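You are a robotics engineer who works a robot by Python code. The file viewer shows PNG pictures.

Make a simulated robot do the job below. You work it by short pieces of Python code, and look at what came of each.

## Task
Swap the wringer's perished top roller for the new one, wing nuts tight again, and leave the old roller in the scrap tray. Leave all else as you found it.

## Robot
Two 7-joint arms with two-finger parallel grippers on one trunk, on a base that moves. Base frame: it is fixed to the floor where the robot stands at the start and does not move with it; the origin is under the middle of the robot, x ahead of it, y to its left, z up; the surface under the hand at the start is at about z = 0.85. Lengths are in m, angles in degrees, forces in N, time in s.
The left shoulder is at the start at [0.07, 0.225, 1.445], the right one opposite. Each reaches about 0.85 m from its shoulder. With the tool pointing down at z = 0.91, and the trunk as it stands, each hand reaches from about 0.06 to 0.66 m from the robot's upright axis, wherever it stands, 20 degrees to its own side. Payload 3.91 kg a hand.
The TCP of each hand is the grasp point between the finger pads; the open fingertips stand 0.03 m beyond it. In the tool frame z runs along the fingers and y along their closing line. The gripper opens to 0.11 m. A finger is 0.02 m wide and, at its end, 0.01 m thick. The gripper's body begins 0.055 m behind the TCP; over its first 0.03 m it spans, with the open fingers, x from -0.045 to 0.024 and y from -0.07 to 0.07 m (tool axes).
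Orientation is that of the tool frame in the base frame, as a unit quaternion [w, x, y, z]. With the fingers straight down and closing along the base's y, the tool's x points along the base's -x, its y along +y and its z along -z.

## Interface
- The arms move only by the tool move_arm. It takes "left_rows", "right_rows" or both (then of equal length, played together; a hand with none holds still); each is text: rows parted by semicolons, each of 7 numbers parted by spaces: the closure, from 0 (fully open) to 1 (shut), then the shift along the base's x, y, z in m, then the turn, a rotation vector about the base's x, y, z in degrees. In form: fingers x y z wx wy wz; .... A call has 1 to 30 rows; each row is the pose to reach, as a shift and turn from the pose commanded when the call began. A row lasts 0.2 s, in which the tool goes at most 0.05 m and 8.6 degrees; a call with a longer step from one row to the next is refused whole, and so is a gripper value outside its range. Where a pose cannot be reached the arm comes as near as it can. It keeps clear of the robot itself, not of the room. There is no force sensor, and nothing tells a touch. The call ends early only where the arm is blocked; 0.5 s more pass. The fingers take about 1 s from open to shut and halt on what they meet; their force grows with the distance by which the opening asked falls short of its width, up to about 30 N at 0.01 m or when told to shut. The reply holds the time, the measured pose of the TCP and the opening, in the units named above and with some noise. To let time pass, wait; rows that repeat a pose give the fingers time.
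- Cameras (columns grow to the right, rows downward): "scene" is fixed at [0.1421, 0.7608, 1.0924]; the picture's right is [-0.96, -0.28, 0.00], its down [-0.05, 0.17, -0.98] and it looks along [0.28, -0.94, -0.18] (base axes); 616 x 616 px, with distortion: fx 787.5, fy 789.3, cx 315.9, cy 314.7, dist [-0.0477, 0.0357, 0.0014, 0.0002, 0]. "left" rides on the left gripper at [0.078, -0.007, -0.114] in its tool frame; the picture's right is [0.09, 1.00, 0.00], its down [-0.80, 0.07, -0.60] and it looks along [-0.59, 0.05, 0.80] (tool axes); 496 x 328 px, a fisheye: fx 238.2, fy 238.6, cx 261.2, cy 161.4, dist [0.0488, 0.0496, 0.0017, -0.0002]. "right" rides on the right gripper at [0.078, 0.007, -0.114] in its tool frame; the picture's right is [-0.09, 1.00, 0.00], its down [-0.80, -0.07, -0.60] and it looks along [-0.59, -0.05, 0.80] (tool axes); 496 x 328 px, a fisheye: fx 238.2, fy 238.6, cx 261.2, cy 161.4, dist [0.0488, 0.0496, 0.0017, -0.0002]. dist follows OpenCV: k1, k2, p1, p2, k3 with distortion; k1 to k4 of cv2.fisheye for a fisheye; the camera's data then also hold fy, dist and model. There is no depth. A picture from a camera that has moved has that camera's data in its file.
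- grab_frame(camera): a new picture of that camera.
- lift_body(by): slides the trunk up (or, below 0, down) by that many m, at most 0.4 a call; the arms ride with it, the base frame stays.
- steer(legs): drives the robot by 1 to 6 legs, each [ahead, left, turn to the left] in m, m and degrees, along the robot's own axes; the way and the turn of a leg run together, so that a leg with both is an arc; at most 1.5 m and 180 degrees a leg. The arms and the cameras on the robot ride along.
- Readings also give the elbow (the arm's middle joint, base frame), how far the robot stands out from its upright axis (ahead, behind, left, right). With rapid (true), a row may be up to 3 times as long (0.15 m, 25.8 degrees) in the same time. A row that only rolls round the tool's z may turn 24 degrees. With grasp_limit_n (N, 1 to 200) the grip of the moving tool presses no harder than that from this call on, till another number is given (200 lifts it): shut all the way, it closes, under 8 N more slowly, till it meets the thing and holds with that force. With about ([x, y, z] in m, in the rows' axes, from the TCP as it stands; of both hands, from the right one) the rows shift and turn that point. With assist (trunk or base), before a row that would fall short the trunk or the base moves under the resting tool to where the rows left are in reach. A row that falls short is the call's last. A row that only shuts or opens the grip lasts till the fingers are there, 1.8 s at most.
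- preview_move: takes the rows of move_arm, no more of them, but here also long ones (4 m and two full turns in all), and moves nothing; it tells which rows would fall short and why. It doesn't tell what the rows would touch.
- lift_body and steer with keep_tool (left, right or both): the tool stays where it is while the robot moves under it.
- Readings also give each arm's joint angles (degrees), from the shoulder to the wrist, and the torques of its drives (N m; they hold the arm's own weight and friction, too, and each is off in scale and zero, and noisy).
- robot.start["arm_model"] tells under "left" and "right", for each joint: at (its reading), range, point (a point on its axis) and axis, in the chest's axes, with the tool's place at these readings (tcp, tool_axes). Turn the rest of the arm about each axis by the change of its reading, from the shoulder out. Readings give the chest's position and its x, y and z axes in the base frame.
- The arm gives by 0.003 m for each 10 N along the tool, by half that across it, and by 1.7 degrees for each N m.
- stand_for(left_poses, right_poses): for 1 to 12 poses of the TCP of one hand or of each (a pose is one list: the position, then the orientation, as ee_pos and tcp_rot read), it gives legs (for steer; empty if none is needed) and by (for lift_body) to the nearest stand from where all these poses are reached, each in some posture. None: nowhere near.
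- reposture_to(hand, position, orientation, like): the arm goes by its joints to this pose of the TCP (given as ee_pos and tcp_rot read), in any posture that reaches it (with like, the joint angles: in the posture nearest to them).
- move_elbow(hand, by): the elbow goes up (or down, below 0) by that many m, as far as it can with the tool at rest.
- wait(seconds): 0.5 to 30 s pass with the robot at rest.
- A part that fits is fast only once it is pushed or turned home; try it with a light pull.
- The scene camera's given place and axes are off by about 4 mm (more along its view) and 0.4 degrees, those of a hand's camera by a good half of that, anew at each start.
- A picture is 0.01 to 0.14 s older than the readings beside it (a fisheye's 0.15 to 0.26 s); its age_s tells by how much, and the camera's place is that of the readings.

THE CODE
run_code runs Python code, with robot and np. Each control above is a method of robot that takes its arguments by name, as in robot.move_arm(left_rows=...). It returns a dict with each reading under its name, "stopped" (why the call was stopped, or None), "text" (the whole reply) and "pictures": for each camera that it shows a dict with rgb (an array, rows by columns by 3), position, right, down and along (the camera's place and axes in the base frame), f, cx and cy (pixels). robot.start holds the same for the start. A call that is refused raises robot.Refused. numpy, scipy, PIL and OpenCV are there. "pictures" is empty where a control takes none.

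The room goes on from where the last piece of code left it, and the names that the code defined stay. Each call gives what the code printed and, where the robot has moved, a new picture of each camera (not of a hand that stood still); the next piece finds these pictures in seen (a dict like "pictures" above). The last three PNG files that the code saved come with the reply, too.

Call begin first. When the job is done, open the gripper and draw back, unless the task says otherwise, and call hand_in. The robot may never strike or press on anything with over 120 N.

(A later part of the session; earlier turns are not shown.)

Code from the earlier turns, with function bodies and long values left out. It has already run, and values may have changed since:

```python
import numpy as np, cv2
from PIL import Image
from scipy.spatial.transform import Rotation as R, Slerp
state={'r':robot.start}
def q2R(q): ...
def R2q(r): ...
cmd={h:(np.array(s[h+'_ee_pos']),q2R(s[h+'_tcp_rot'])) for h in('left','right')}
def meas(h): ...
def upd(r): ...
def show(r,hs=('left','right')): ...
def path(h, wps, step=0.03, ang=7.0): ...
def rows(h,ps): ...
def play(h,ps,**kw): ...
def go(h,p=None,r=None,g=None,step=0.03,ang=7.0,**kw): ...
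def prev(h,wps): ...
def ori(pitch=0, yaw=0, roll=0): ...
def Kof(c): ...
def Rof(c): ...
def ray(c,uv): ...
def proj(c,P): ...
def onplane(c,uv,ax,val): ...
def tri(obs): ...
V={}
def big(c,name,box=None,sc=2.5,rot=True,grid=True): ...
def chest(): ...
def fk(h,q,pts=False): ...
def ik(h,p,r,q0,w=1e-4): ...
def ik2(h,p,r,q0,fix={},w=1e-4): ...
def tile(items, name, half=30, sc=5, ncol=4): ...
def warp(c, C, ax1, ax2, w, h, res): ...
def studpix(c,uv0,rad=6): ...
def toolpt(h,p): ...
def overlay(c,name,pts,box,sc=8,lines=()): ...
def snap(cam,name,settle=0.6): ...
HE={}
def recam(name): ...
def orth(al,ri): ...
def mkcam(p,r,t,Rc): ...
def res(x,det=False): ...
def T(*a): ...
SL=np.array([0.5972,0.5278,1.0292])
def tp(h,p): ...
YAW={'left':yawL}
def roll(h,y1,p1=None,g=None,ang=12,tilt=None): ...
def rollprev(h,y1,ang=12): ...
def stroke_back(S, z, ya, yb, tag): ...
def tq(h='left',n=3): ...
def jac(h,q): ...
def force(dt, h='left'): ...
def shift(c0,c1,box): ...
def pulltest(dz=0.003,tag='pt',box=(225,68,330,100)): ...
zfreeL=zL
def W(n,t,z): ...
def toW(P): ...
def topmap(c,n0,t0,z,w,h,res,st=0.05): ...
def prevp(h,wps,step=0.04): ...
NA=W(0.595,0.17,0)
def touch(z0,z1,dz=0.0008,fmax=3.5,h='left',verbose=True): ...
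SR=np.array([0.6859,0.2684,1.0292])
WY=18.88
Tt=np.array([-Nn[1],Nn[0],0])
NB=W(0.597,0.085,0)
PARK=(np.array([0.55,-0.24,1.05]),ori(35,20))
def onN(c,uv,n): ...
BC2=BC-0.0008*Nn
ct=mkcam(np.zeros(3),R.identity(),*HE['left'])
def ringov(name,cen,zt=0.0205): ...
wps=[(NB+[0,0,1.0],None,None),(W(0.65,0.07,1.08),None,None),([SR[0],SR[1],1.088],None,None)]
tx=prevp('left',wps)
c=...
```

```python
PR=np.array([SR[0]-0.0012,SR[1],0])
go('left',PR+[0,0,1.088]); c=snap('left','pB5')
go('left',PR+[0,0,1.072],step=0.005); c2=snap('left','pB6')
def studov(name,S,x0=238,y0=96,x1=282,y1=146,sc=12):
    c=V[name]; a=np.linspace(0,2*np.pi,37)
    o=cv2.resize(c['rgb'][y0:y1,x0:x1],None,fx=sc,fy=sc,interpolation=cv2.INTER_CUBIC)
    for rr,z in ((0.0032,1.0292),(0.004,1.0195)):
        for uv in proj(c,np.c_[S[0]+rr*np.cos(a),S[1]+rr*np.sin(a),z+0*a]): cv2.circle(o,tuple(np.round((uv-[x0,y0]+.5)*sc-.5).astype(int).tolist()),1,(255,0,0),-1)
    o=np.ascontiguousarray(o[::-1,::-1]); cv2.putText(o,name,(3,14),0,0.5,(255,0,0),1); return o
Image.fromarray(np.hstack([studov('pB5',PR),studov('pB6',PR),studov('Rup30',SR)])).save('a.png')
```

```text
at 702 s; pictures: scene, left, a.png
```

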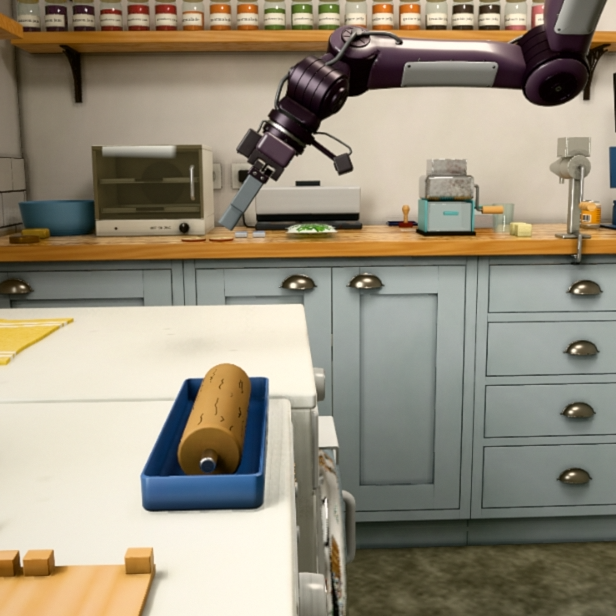

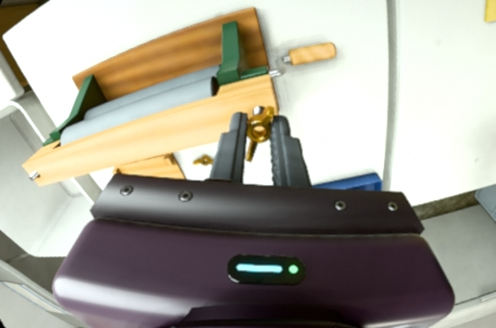

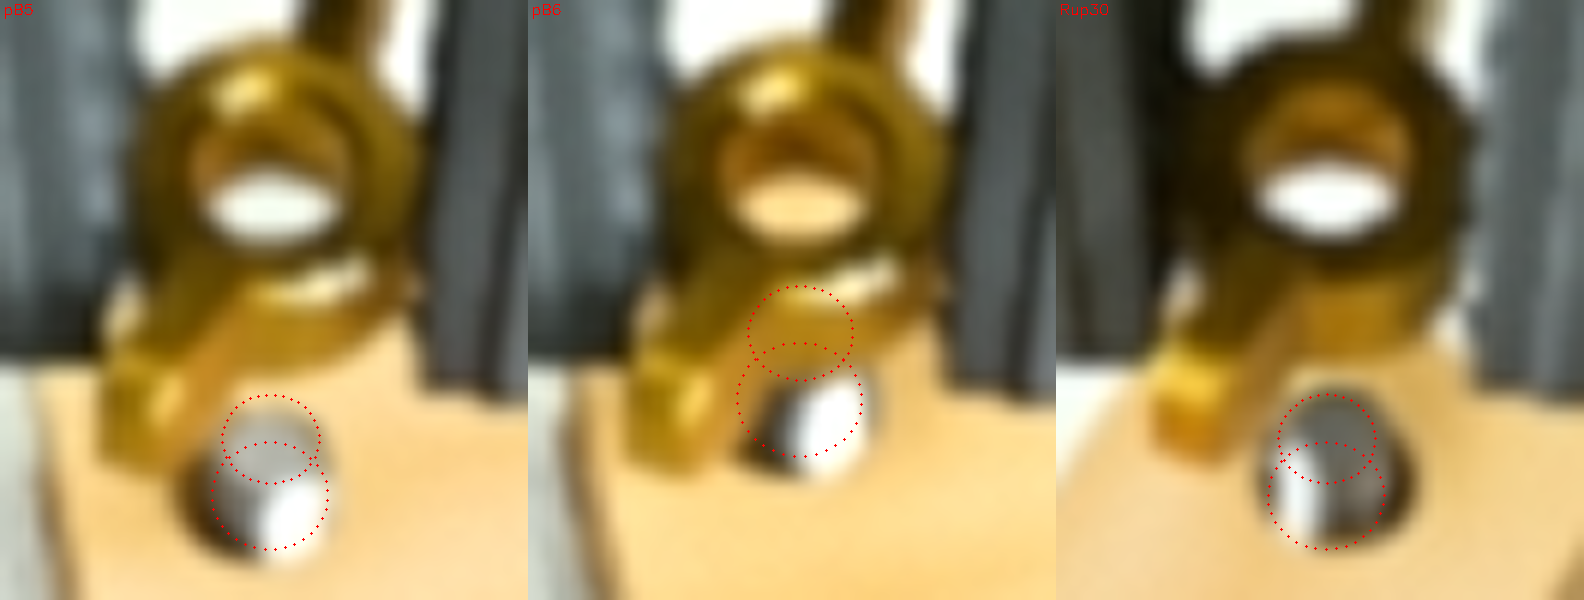

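```python
PR=np.array([SR[0]-0.0005,SR[1],0])
go('left',PR+[0,0,1.072]); snap('left','pB7')
z,out=touch(1.0655,1.055,dz=0.0007,fmax=3); snap('left','pB8')
Image.fromarray(np.hstack([studov('pB7',PR),studov('pB8',PR),studov('R3b',SR)])).save('a.png')
```

```text
1.0648 [-0.2331  0.3534  0.1021] 1.0661
1.0641 [-0.4239  0.502   0.0682] 1.0642
1.0634 [-0.3404  0.3658  0.1388] 1.0642
1.0627 [-0.2466  0.3215  0.361 ] 1.0622
1.062 [-0.1775  0.3003 -0.1068] 1.0622
1.0613 [-0.3753  0.2266  0.0517] 1.0621
1.0606 [-0.3089  0.241   0.0646] 1.0616
1.0599 [-0.1208  0.1854 -0.033 ] 1.0597
1.0592 [ 0.2273  0.8555 -0.1784] 1.0587
1.0585 [ 0.1597  1.2524 -0.0919] 1.0587
1.0578 [0.381  1.315  0.9185] 1.0581
1.0571 [ 0.3127  1.1764 -1.0654] 1.058
1.0564 [ 0.6652  0.8933 -3.3159] 1.058
at 725 s; pictures: scene, left, a.png
```

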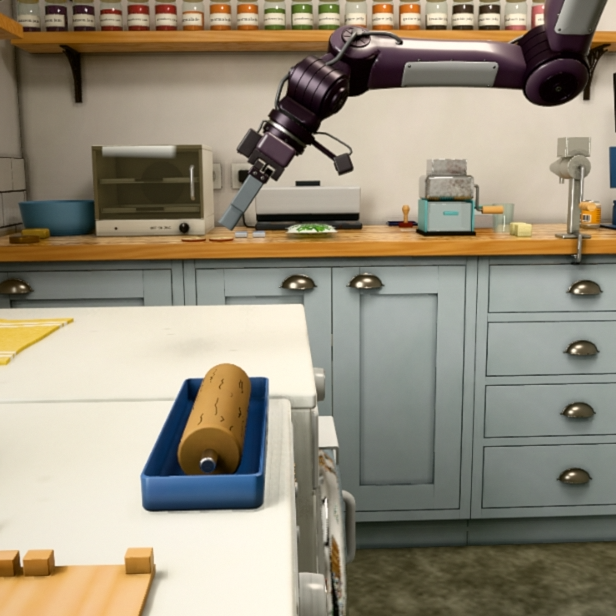

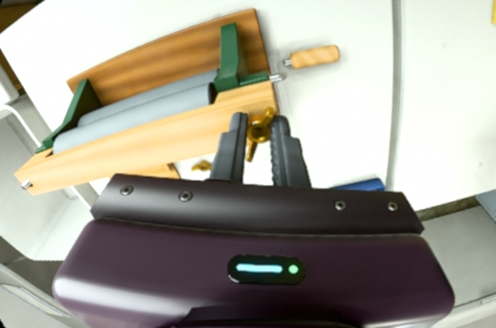

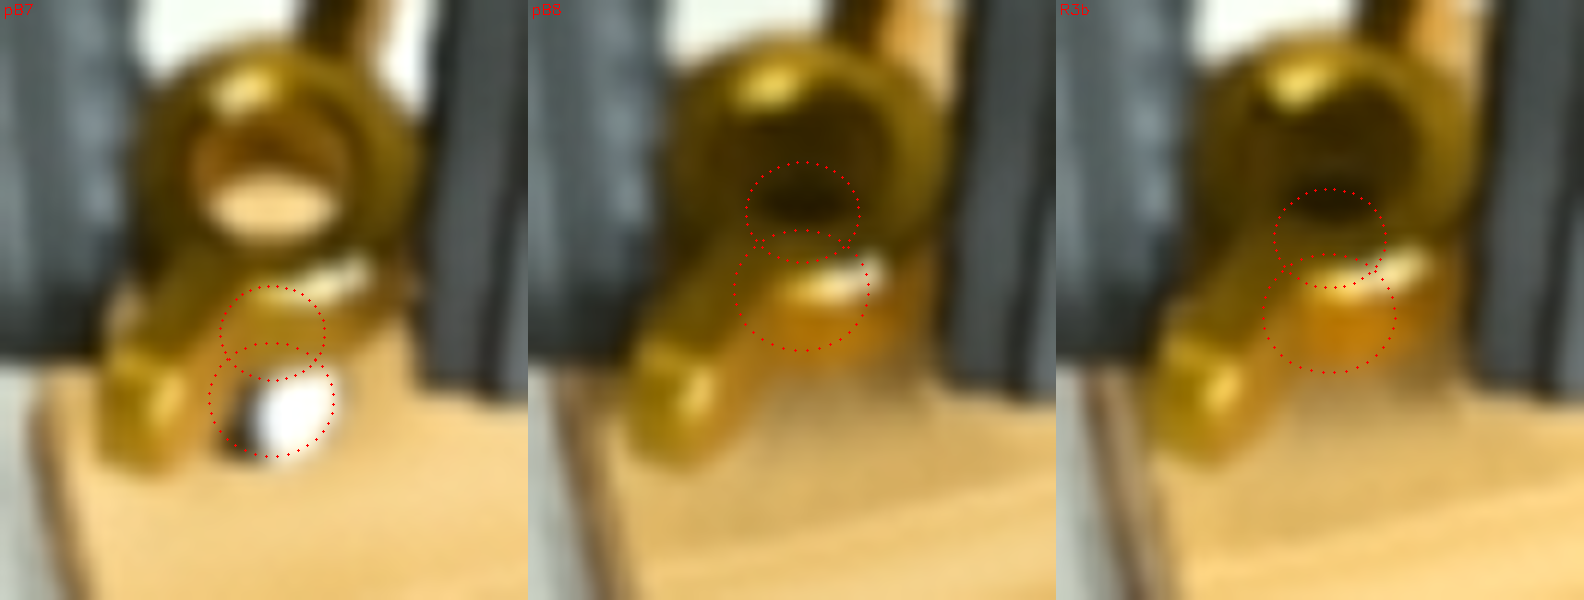

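```python
zR=1.0566; PITCH=0.00145; onR=0
go('left',PR+[0,0,zR]); items=[]
for k in range(4):
    zR-=PITCH/4; roll('left',YAW['left']-90,[SR[0]-0.0002,SR[1],zR],ang=8); onR+=0.25
    c=snap('left','t%d'%k,0.5); items.append((c,(258.5,131),str(onR))); r=state['r']; print(onR,r['left_finger_gap'],r['left_joint torques'],r['left_joint angles'][4:],meas('left')[0][2])
sh,F,it=pulltest(0.0035,tag='T1',box=(190,60,290,100)); items+=it
tile(items,'a',half=40,sc=4)
```

```text
0.25 0.0157 [18.58, 1.59, -0.3, 7.86, 0.09, -0.55, -0.07] [10.1, -88.7, 76.8] 1.0577
0.5 0.0157 [19.83, 2.84, 0.68, 7.6, 0.06, -0.57, -0.05] [-35.3, -83.3, 28.0] 1.0577
0.75 0.0157 [19.74, 2.67, 0.62, 7.27, 0.22, -0.21, -0.08] [-42.9, -77.0, -54.2] 1.0574
1.0 0.0157 [19.66, 2.53, 0.41, 7.09, 0.29, -0.18, -0.05] [-41.8, -77.1, -145.1] 1.0569
T1 shift [-0.0113 -0.1645] F [-1.2274  0.5768  7.9825] gap 0.0157 tq0 [19.525  2.66   0.645  7.275  0.27  -0.19  -0.045]
at 741 s; pictures: scene, a.png
```

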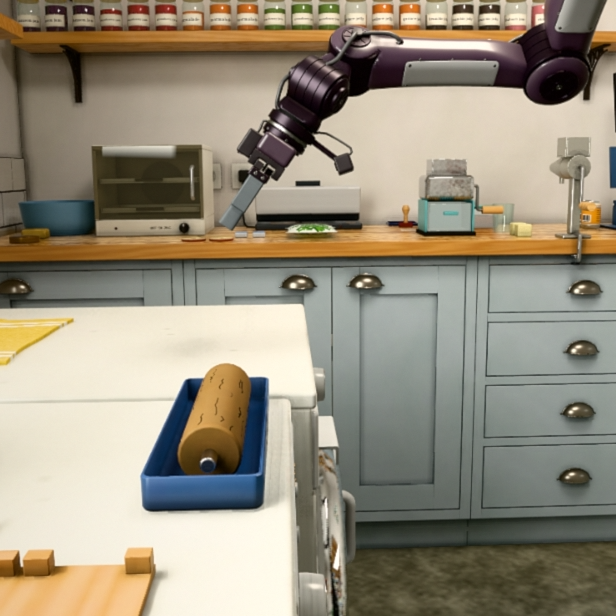

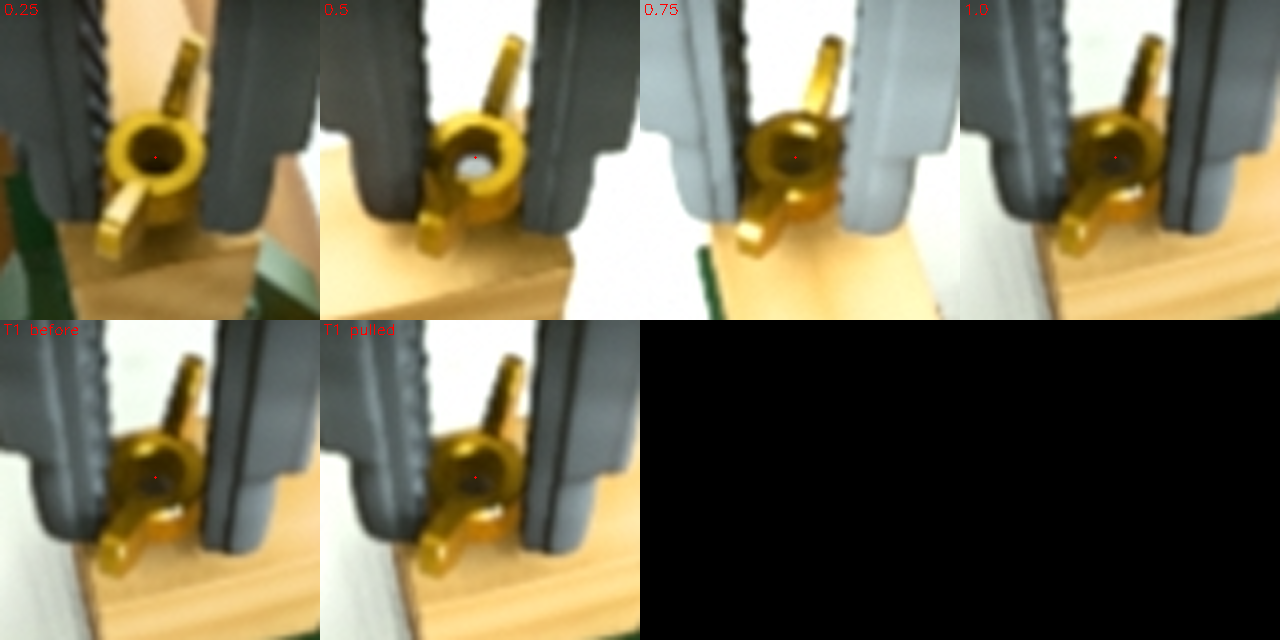

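```python
zR=1.0563; items=[]
for k in (2,3):
    go('left',None,None,g=0.48)
    it=stroke_back(SR,zR,180,-180,'T%d'%k); items+=it
    go('left',None,None,g=1.0); c=snap('left','t',0.5); items.append((c,(258.5,131),'grip'))
    zR-=0.0015; roll('left',-180,[SR[0],SR[1],zR],ang=8.0); onR+=1
    c=snap('left','t2',0.5); items.append((c,(258.5,131),str(onR))); r=state['r']; print(onR,r['left_finger_gap'],r['left_joint torques'],r['left_joint angles'][4:],meas('left')[0][2])
tile(items,'a',half=40,sc=4)
```

```text
2.0 0.0157 [20.99, 2.15, 0.73, 8.12, 0.28, -0.06, -0.01] [-43.1, -75.1, -143.8] 1.0553
3.0 0.0157 [22.4, 2.59, 1.16, 9.05, 0.32, -0.14, 0.04] [-43.1, -76.8, -143.8] 1.0539
at 784 s; pictures: scene, left, a.png
```

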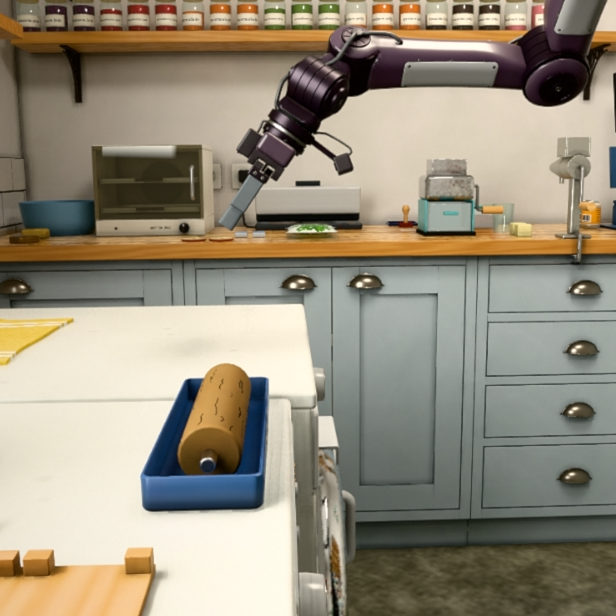

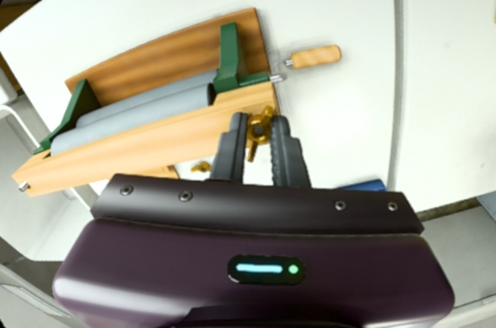

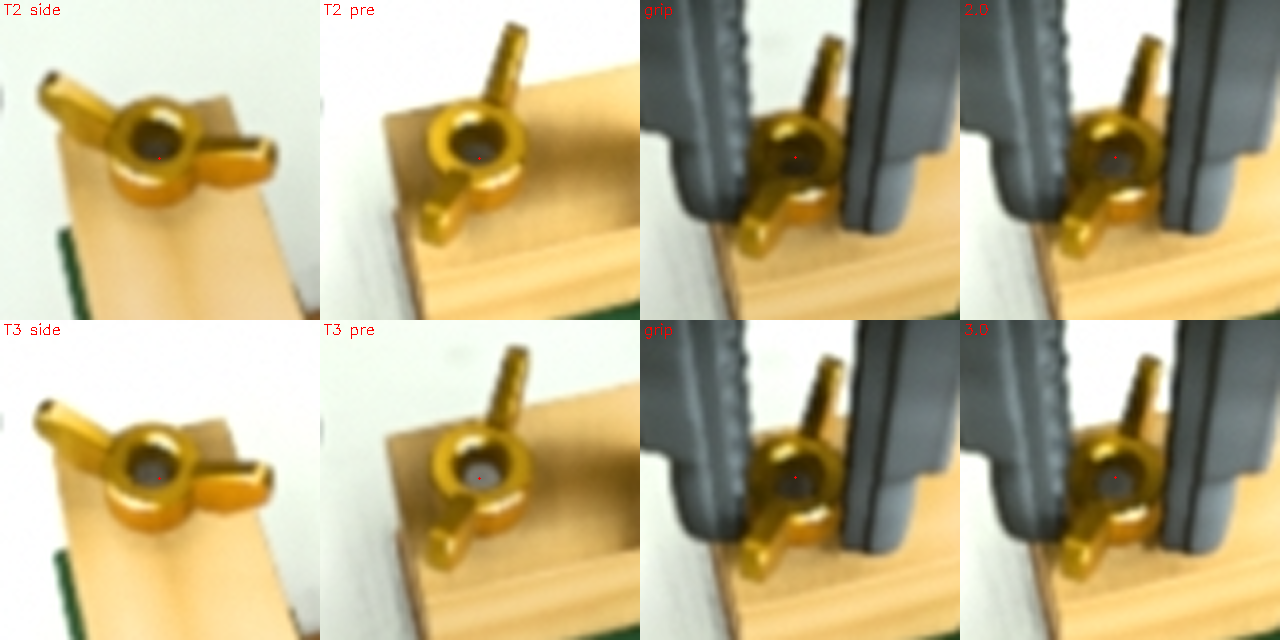

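```python
def wingu(c,v0=149,v1=157):
    im=c['rgb'][v0:v1,246:270].astype(float); Rr,G,B=im[...,0],im[...,1],im[...,2]
    s_=np.clip((Rr-B)/(Rr+20)-0.55,0,1)
    return 246+(s_.sum(0)@np.arange(24))/(s_.sum()+1e-9), s_.sum()
def tighten(S,z0,zmin,nmax,step,tag,tlim=0.15):
    z=z0; its=[]; t0=tq(n=2)[6]; u0=wingu(snap('left','t',0))[0]; done=0
    for k in range(nmax):
        z=max(zmin,z-0.0015*step/360); roll('left',YAW['left']-step,[S[0],S[1],z],ang=5); done+=step
        t=tq(n=2); c=snap('left',tag+str(k),0); u,w=wingu(c); r=state['r']
        err=np.degrees((meas('left')[1]*cmd['left'][1].inv()).as_rotvec())[2]
        print(done,round(YAW['left'],1),'tq7 %.3f tq5 %.2f tq1 %.1f'%(t[6],t[4],t[0]),'gap',r['left_finger_gap'],'wing %.1f %.0f'%(u,w),'err %.2f'%err)
        its.append((c,(258.5,131),'%d'%done))
        if abs(t[6]-t0)>tlim or (abs(u-u0)>4 and w>3): break
    return z,done,its
go('left',None,None,g=0.48); zR=1.0533
items=stroke_back(SR,zR,180,-180,'T4'); go('left',None,None,g=1.0)
zR,done,its=tighten(SR,zR,1.052,18,20,'tr'); onR+=done/360
tile(items+its[-6:],'a',half=40,sc=4)
```

```text
20 160 tq7 0.025 tq5 -0.03 tq1 22.9 gap 0.0154 wing 251.5 7 err -0.15
40 140 tq7 0.005 tq5 -0.31 tq1 22.5 gap 0.0154 wing 251.7 9 err 0.23
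60 120 tq7 0.000 tq5 -0.10 tq1 21.6 gap 0.0154 wing 251.5 11 err 0.10
80 100 tq7 -0.080 tq5 -0.01 tq1 20.6 gap 0.0154 wing 251.9 10 err -0.18
100 80 tq7 -0.020 tq5 -0.06 tq1 21.0 gap 0.0154 wing 252.4 8 err 0.18
120 60 tq7 -0.065 tq5 -0.17 tq1 20.4 gap 0.0154 wing 251.9 3 err 0.16
140 40 tq7 -0.060 tq5 -0.21 tq1 19.9 gap 0.0154 wing 252.1 4 err -0.01
160 20 tq7 -0.090 tq5 -0.12 tq1 20.3 gap 0.0154 wing 252.1 3 err 0.15
180 0 tq7 -0.060 tq5 -0.12 tq1 20.4 gap 0.0154 wing 252.1 5 err 0.11
200 -20 tq7 -0.075 tq5 -0.09 tq1 20.7 gap 0.0154 wing 252.1 4 err 0.08
220 -40 tq7 -0.060 tq5 -0.01 tq1 19.8 gap 0.0154 wing 252.1 4 err -0.24
240 -60 tq7 -0.080 tq5 0.30 tq1 22.3 gap 0.0154 wing 252.2 4 err -0.26
260 -80 tq7 -0.010 tq5 0.36 tq1 21.4 gap 0.0154 wing 252.0 5 err -0.18
280 -100 tq7 -0.040 tq5 0.28 tq1 22.1 gap 0.0154 wing 251.9 4 err -0.30
300 -120 tq7 -0.070 tq5 0.36 tq1 22.0 gap 0.0154 wing 252.0 4 err 0.00
320 -140 tq7 -0.060 tq5 0.41 tq1 21.6 gap 0.0154 wing 252.2 4 err -0.01
340 -160 tq7 -0.025 tq5 0.36 tq1 22.7 gap 0.0154 wing 252.3 5 err -0.30
360 -180 tq7 -0.110 tq5 0.46 tq1 23.1 gap 0.0154 wing 251.8 5 err -0.34
at 834 s; pictures: scene, a.png
```

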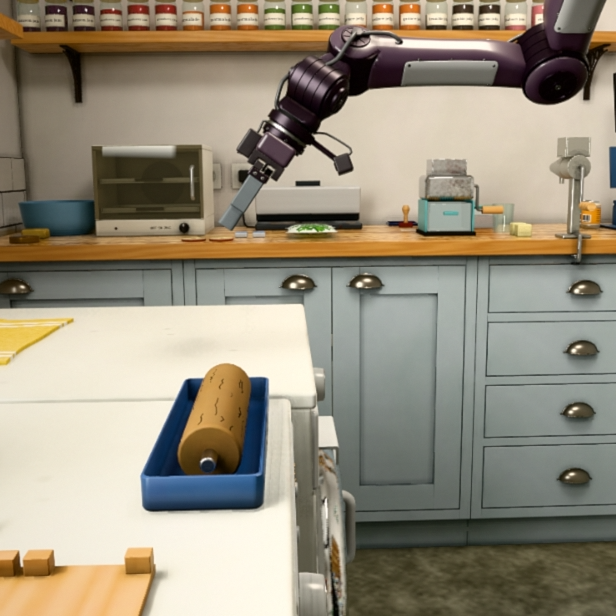

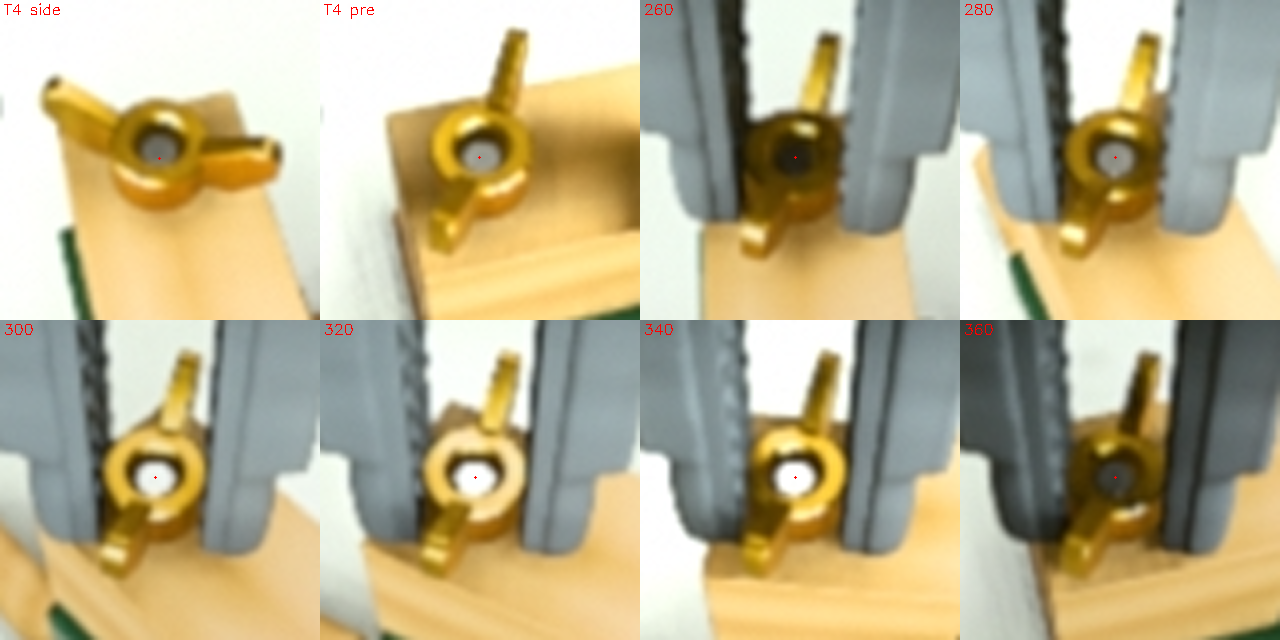

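```python
go('left',None,None,g=0.48); zR=1.052
items=stroke_back(SR,zR,180,-180,'T5'); go('left',None,None,g=1.0)
zR,done,its=tighten(SR,zR,1.0515,26,10,'tr'); onR+=done/360
tile(items+its[-6:],'a',half=40,sc=4)
```

```text
10 170 tq7 -0.065 tq5 -0.07 tq1 22.8 gap 0.0155 wing 251.7 6 err -0.10
20 160 tq7 -0.035 tq5 -0.28 tq1 23.0 gap 0.0155 wing 252.0 7 err -0.15
30 150 tq7 -0.035 tq5 -0.33 tq1 23.1 gap 0.0155 wing 253.1 9 err 0.09
40 140 tq7 -0.130 tq5 -0.18 tq1 22.1 gap 0.0156 wing 254.3 9 err 0.12
50 130 tq7 -0.060 tq5 -0.02 tq1 22.0 gap 0.016 wing 257.7 7 err -0.05
at 855 s; pictures: scene, left, a.png
```

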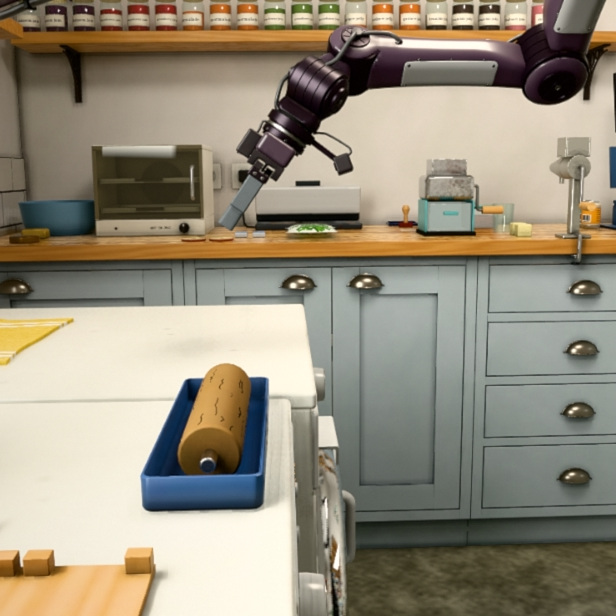

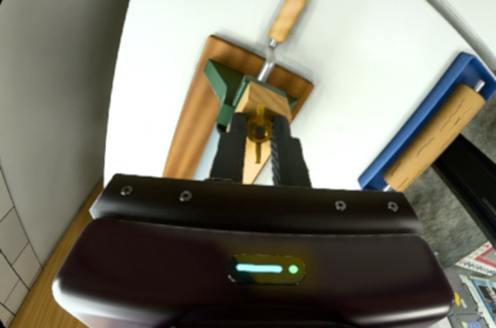

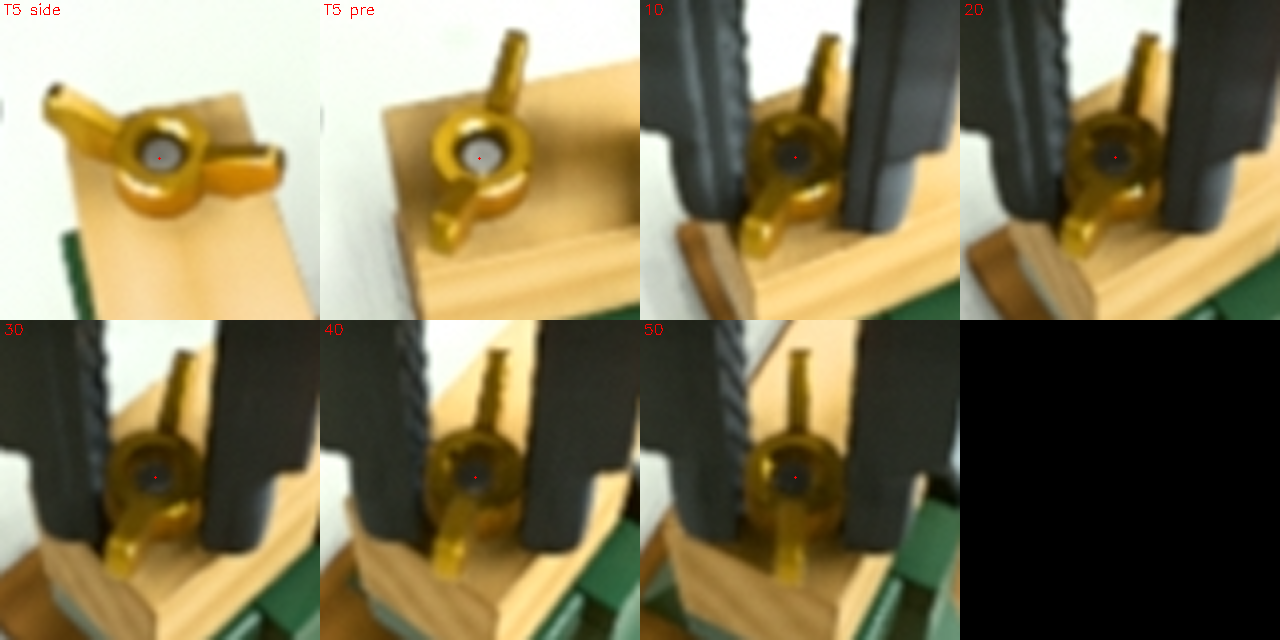

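```python
def tight2(S,z,n,step,tag,tlim):
    its=[]
    for k in range(n):
        roll('left',YAW['left']-step,[S[0],S[1],z],ang=5)
        t=tq(n=3); c=snap('left',tag+str(k),0); u,w=wingu(c); r=state['r']
        err=np.degrees((meas('left')[1]*cmd['left'][1].inv()).as_rotvec())[2]
        d=onplane(c,(u,152.5),2,1.0365)-S; ang_=np.degrees(np.arctan2(d[1],d[0]))
        print(round(YAW['left'],1),'tq7 %.3f tq5 %.2f tq1 %.1f'%(t[6],t[4],t[0]),'gap',r['left_finger_gap'],'wing %.1f %.0f'%(u,w),'nut angle %.1f'%ang_,'err %.2f'%err)
        its.append((c,(258.5,131),'%d'%YAW['left']))
        if abs(t[6]+0.04)>tlim: break
    return its
its=tight2(SR,zR,8,5,'ts',0.3)
tile(its,'a',half=40,sc=4)
```

```text
125 tq7 -0.070 tq5 -0.16 tq1 20.1 gap 0.0157 wing 259.5 7 nut angle 133.1 err 0.08
120 tq7 -0.023 tq5 0.10 tq1 19.5 gap 0.0156 wing 261.2 8 nut angle 133.3 err 0.10
115 tq7 -0.133 tq5 0.09 tq1 19.3 gap 0.0156 wing 263.1 9 nut angle 134.2 err 0.16
110 tq7 -0.157 tq5 -0.19 tq1 19.9 gap 0.0157 wing 265.0 11 nut angle 134.7 err 0.20
105 tq7 -0.123 tq5 -0.19 tq1 18.7 gap 0.0159 wing 266.5 9 nut angle 133.7 err 0.44
100 tq7 -0.153 tq5 -0.32 tq1 18.8 gap 0.016 wing 266.9 8 nut angle 129.6 err 0.39
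95 tq7 -0.153 tq5 -0.19 tq1 19.0 gap 0.016 wing 267.0 8 nut angle 124.9 err 0.27
90 tq7 -0.153 tq5 -0.20 tq1 19.1 gap 0.0161 wing 267.2 7 nut angle 120.5 err 0.32
at 872 s; pictures: scene, left, a.png
```

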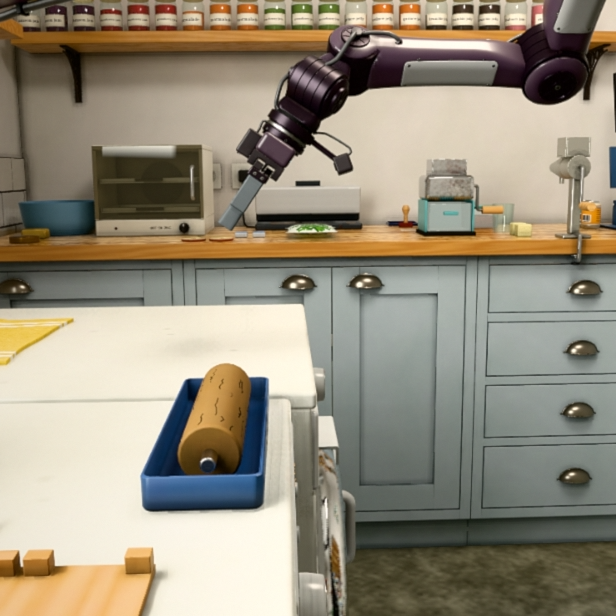

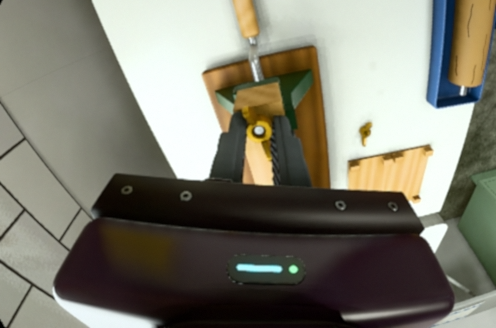

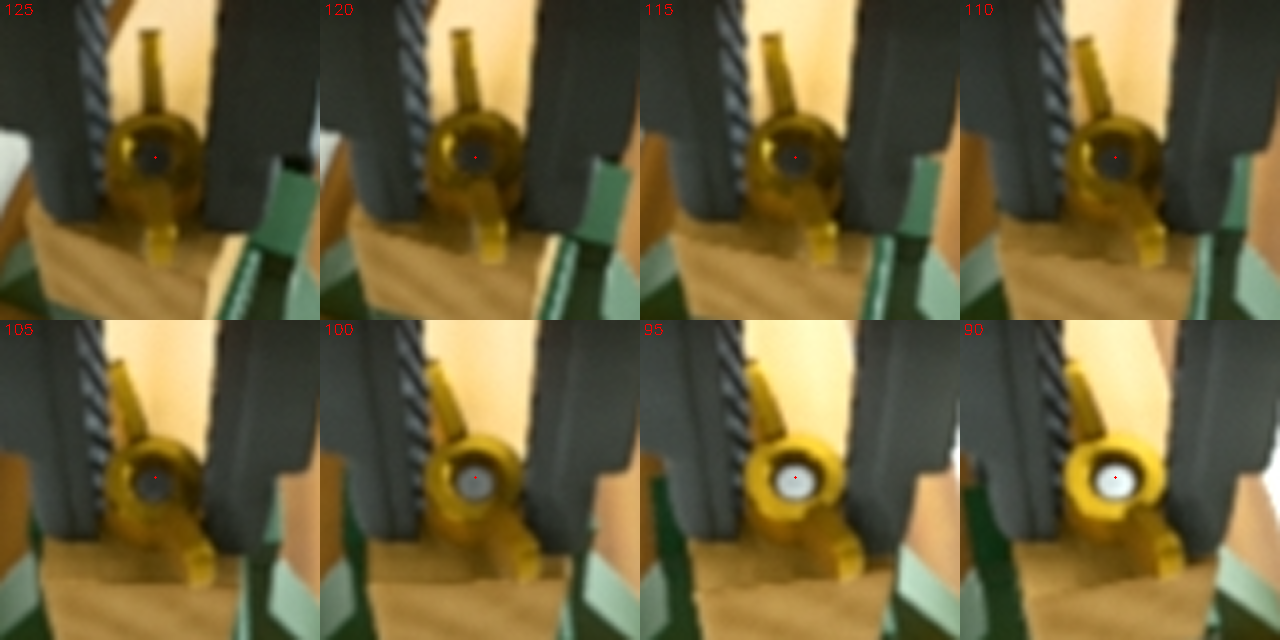

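```python
its=tight2(SR,zR,8,5,'tt',0.28)
tile(its,'a',half=40,sc=4)
```

```text
85 tq7 -0.197 tq5 -0.28 tq1 19.2 gap 0.0161 wing 267.3 6 nut angle 115.8 err 0.38
80 tq7 -0.237 tq5 -0.35 tq1 18.7 gap 0.016 wing 267.4 6 nut angle 111.0 err 0.18
75 tq7 -0.263 tq5 -0.37 tq1 17.7 gap 0.016 wing 267.5 6 nut angle 106.3 err 0.37
70 tq7 -0.233 tq5 -0.36 tq1 19.1 gap 0.0161 wing 267.5 6 nut angle 101.4 err 0.05
65 tq7 -0.233 tq5 -0.32 tq1 18.5 gap 0.016 wing 267.6 6 nut angle 96.4 err 0.09
60 tq7 -0.197 tq5 -0.25 tq1 18.8 gap 0.016 wing 267.5 6 nut angle 91.4 err 0.41
55 tq7 -0.210 tq5 -0.28 tq1 19.9 gap 0.0159 wing 267.6 4 nut angle 86.5 err 0.28
50 tq7 -0.193 tq5 -0.33 tq1 19.3 gap 0.0158 wing 267.8 4 nut angle 82.1 err 0.16
at 888 s; pictures: scene, left, a.png
```

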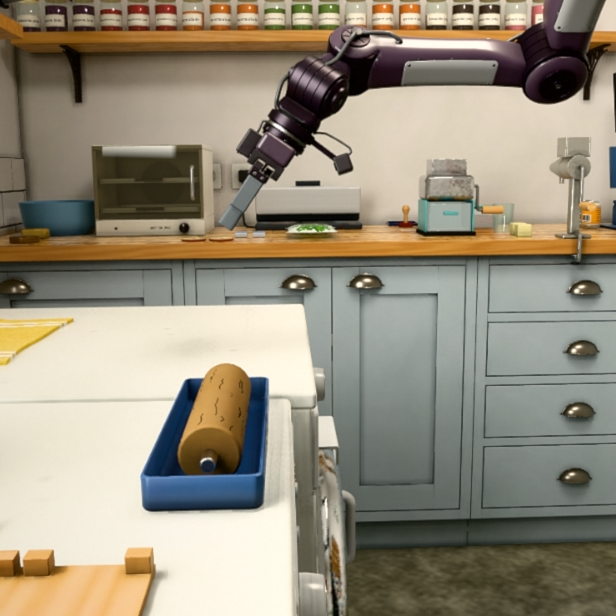

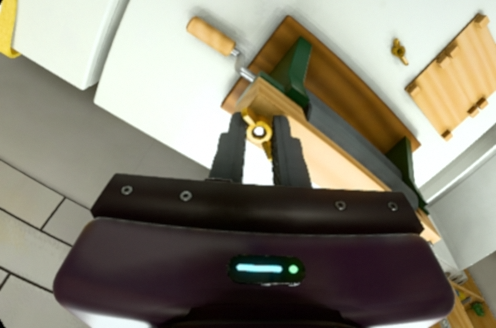

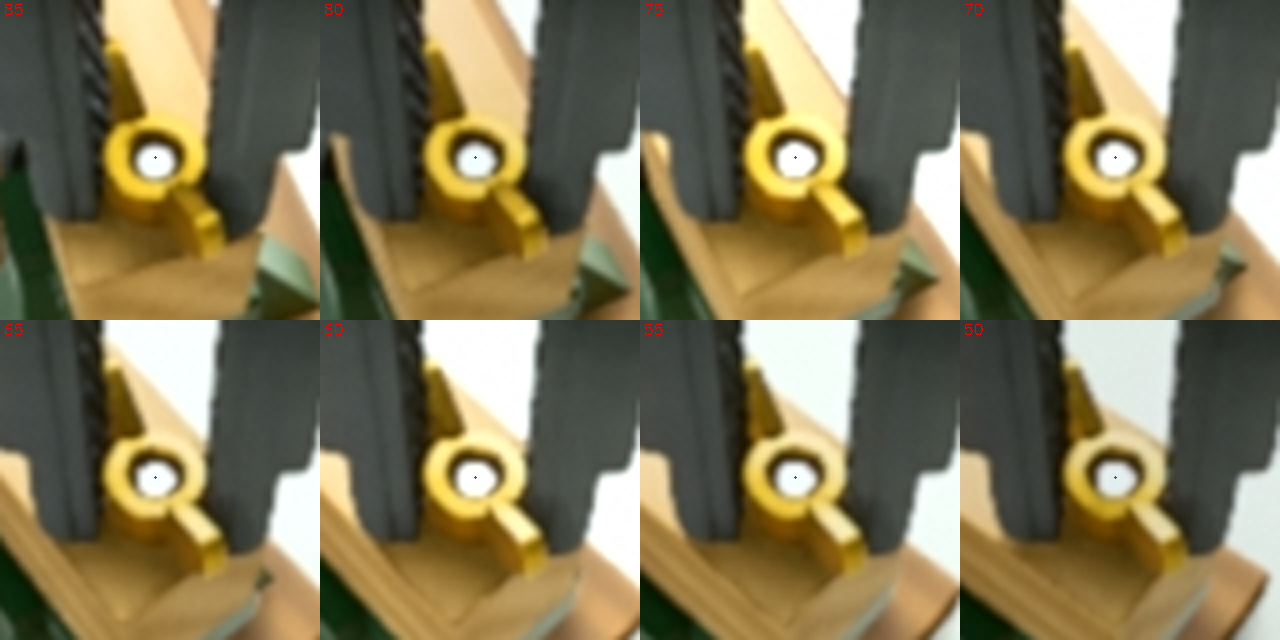

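```python
its=tight2(SR,zR,4,-4,'tu',0.5)
tile(its,'a',half=40,sc=4)
```

```text
54 tq7 0.043 tq5 -0.06 tq1 18.6 gap 0.0157 wing 267.4 6 nut angle 85.0 err -0.41
58 tq7 0.000 tq5 0.01 tq1 19.5 gap 0.0157 wing 266.0 9 nut angle 85.3 err 0.15
62 tq7 -0.023 tq5 0.17 tq1 20.6 gap 0.0156 wing 264.2 8 nut angle 84.3 err 0.01
66 tq7 0.033 tq5 0.20 tq1 19.3 gap 0.0155 wing 262.5 7 nut angle 83.4 err -0.24
at 896 s; pictures: scene, left, a.png
```

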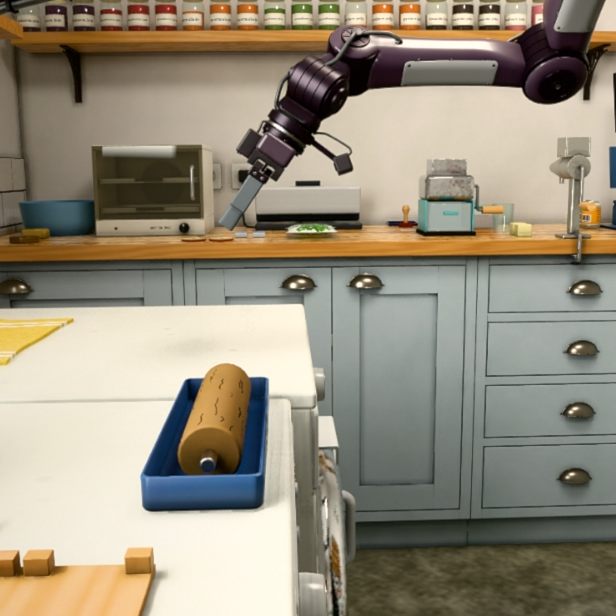

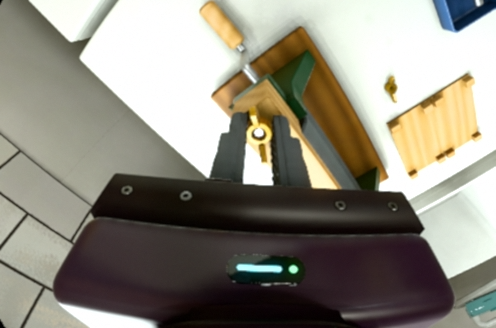

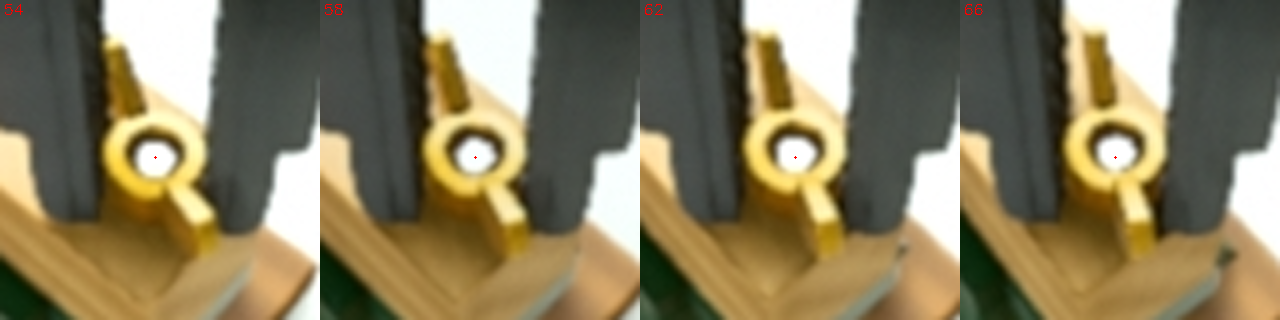

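```python
go('left',None,None,g=0.48); go('left',[0.684,0.2695,1.08],step=0.01)
for i,yw in enumerate((108.4,180,18.4,-71.6)):
    roll('left',yw,ang=15); snap('left','dR%d'%i)
tile([(V[p+'R%d'%i],SR,p+str(i)) for p in 'cd' for i in range(4)],'a',half=20,sc=8)
```

```text
at 909 s; pictures: scene, left, a.png
```

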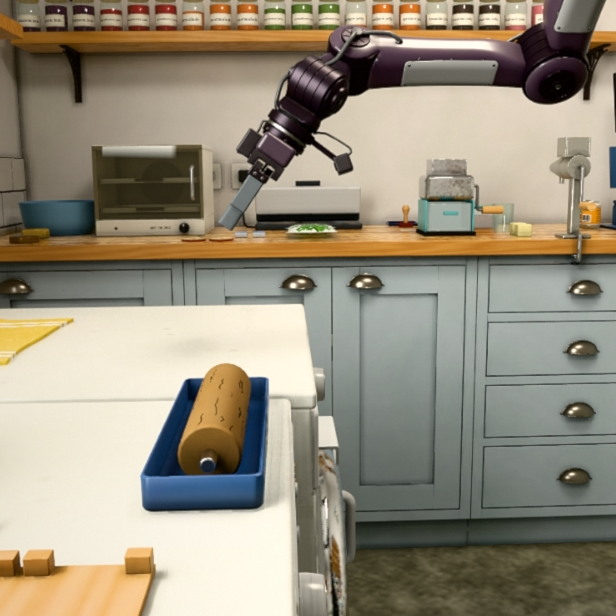

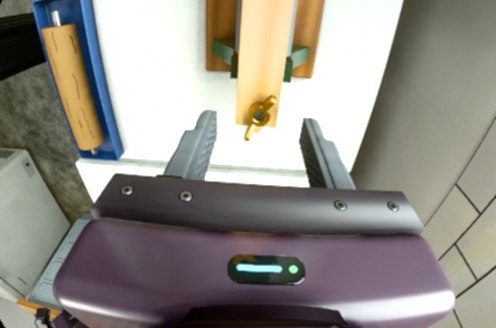

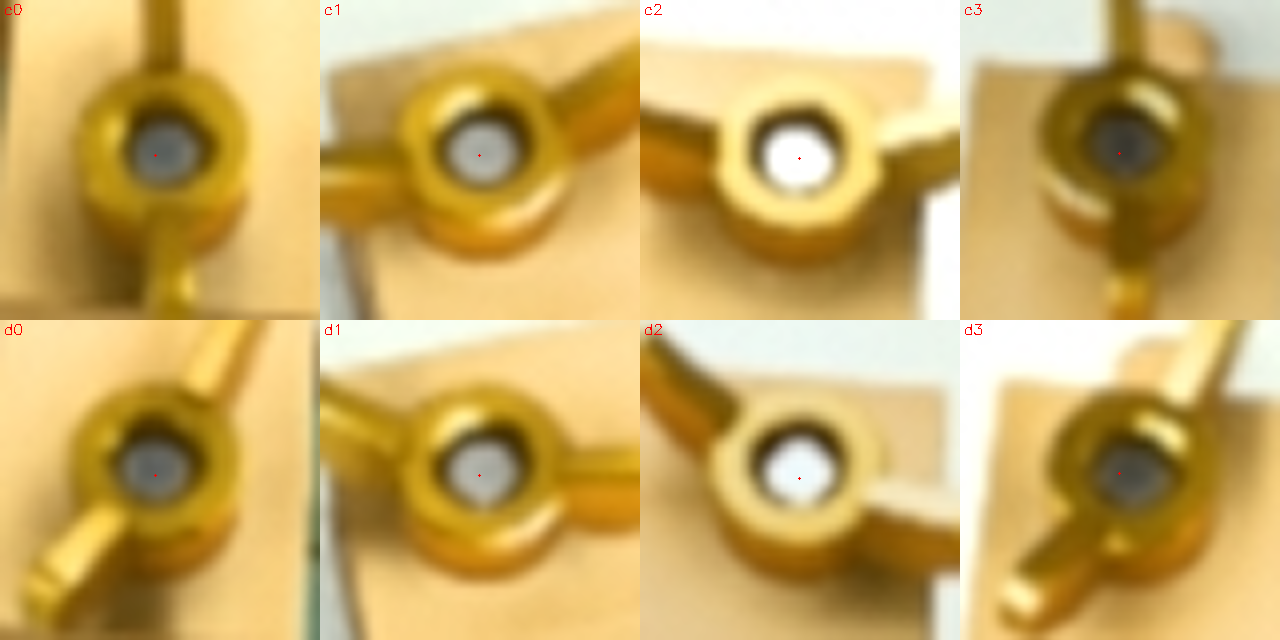

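```python
roll('left',WY,ang=12); go('left',[0.597,0.526,1.08]); go('left',[0.597,0.526,1.075],ori(0,18)); YAW['left']=18; snap('left','dL3')
tile([(V['cM3'],SL,'first'),(V['dL3'],SL,'now')],'b',half=50,sc=6,ncol=2)
go('left',[0.597,0.526,1.085]); roll('left',108.4)
wps=[(W(0.64,0.25,1.08),None,0.62),(NA+[0,0,1.0],None,None),(NA+[0,0,0.90],None,None)]
tx=prevp('left',wps); print(tx)
if tx.startswith('every'):
    play('left',path('left',wps,step=0.025))
    go('left',NA+[0,0,0.885],step=0.005); go('left',NA+[0,0,0.881],step=0.002); c=snap('left','pA0'); show(state['r'],['left'])
    print(shift(V['nA2'],c,(238,100,280,168)),shift(V['pB1'],c,(238,100,280,168)))
    Image.fromarray(np.hstack([ringov(n,(0,0)) for n in ('nA2','pA0','pB1')])).save('a.png')
```

```text
every row is in reach
t 924.0 stopped None
left [0.5082, 0.3504, 0.8822] [0.001, 0.811, -0.585, -0.001] gap 0.0416 q [16.3, 2.9, 15.8, 62.5, 8.6, -78.8, 84.0] tq [12.78, 3.38, -0.33, 8.85, -0.01, -0.07, -0.01]
[-0.1272 -0.8455] [-0.4187 -0.5338]
at 924 s; pictures: scene, left, b.png, a.png
```

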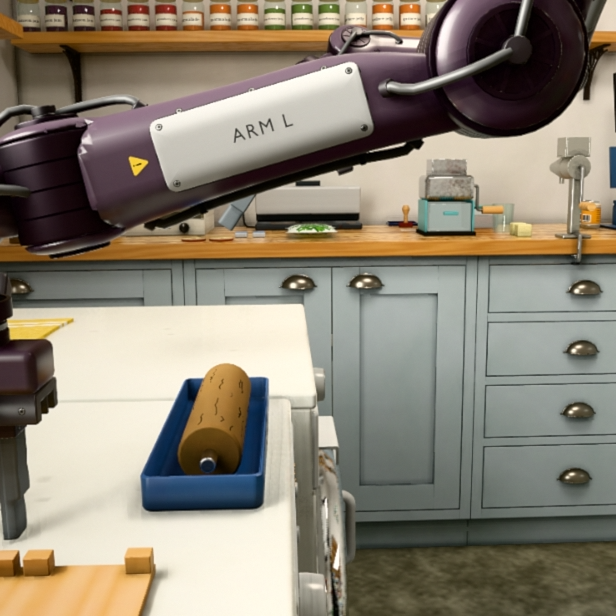

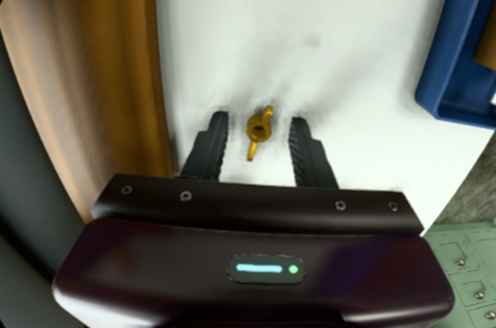

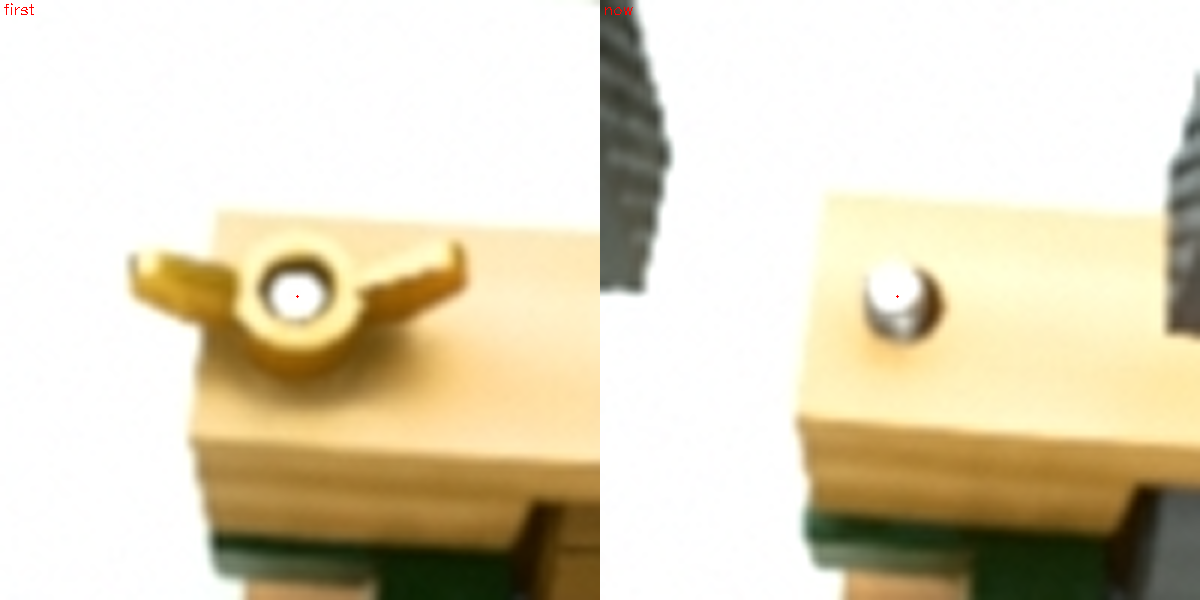

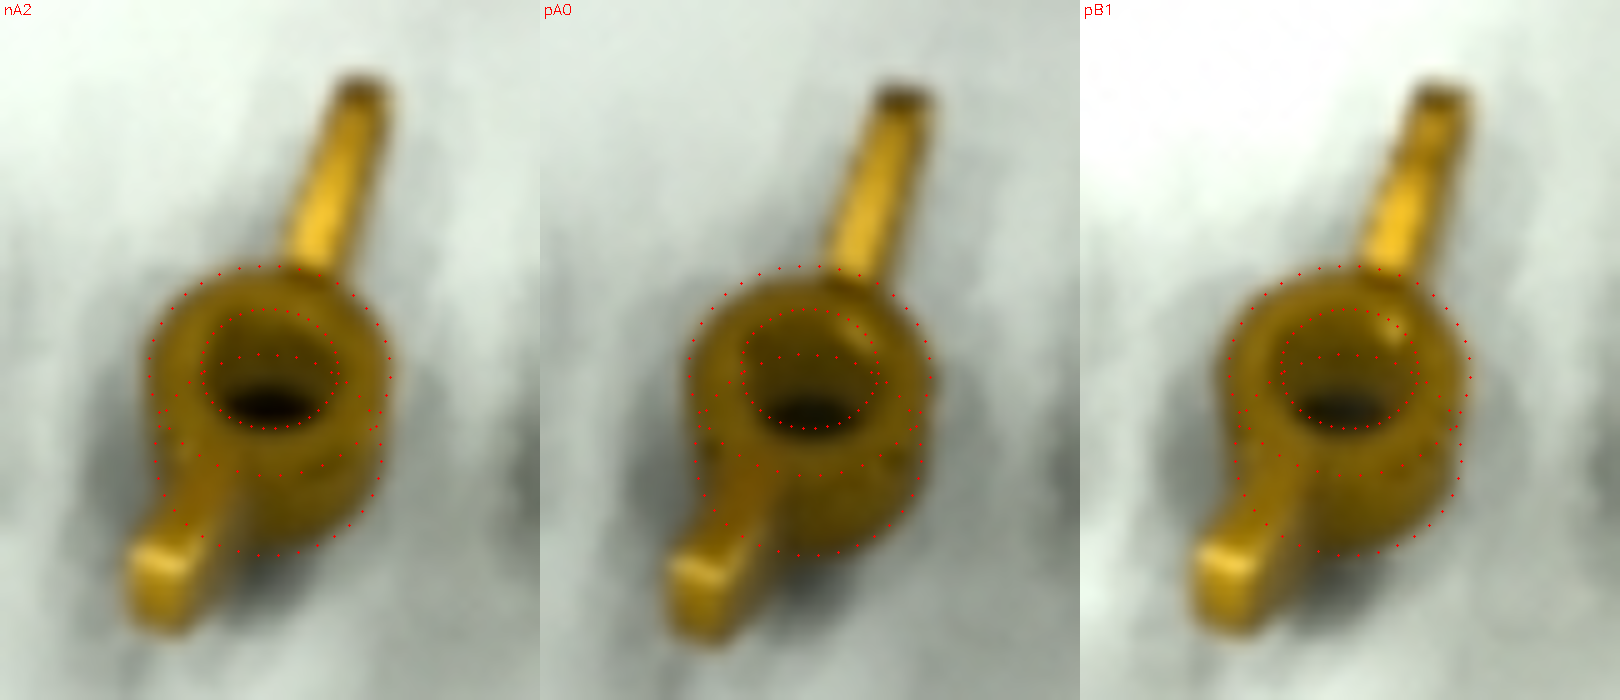

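```python
go('left',NA-0.0005*Tt+[0,0,0.881]); c=snap('left','pA1'); print(shift(V['nA2'],c,(238,100,280,168)))
go('left',None,None,g=0.8); go('left',None,None,g=1.0); c=snap('left','pA2'); print(state['r']['left_finger_gap'])
go('left',NA+[0,0,0.90],step=0.006); snap('left','pA3')
zup=zfreeL+0.035
wps=[(NA+[0,0,1.0],None,None),(W(0.65,0.26,1.085),None,None),([SL[0],SL[1],zup],None,None)]
tx=prevp('left',wps); print(tx)
if tx.startswith('every'):
    play('left',path('left',wps,step=0.02)); print(rollprev('left',204.6)); roll('left',204.6); c=snap('left','pA4'); show(state['r'],['left'])
    go('left',[SL[0],SL[1],zfreeL+0.02],step=0.005); snap('left','pA5')
    Image.fromarray(np.vstack([np.hstack([studov('Lup35',SL),studov('pA4',SL)]),np.hstack([studov('Lup20',SL),studov('pA5',SL)])])).save('a.png')
    print('nut',shift(V['Lup35'],V['pA4'],(246,118,272,143)),'background',shift(V['Lup35'],V['pA4'],(250,5,300,66)))
```

```text
[-0.0693 -0.4966]
0.0158
every row is in reach
every row is in reach
t 937.3 stopped None
left [0.5951, 0.5269, 1.0927] [0.0, 0.977, 0.211, -0.003] gap 0.0158 q [54.3, 21.2, 12.8, 34.3, 46.5, -92.0, 133.3] tq [18.57, 5.57, -0.71, 8.86, 0.0, -0.01, -0.05]
nut [-0.1024 -0.7638] background [1.1908 0.0894]
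at 939 s; pictures: scene, left, a.png
```

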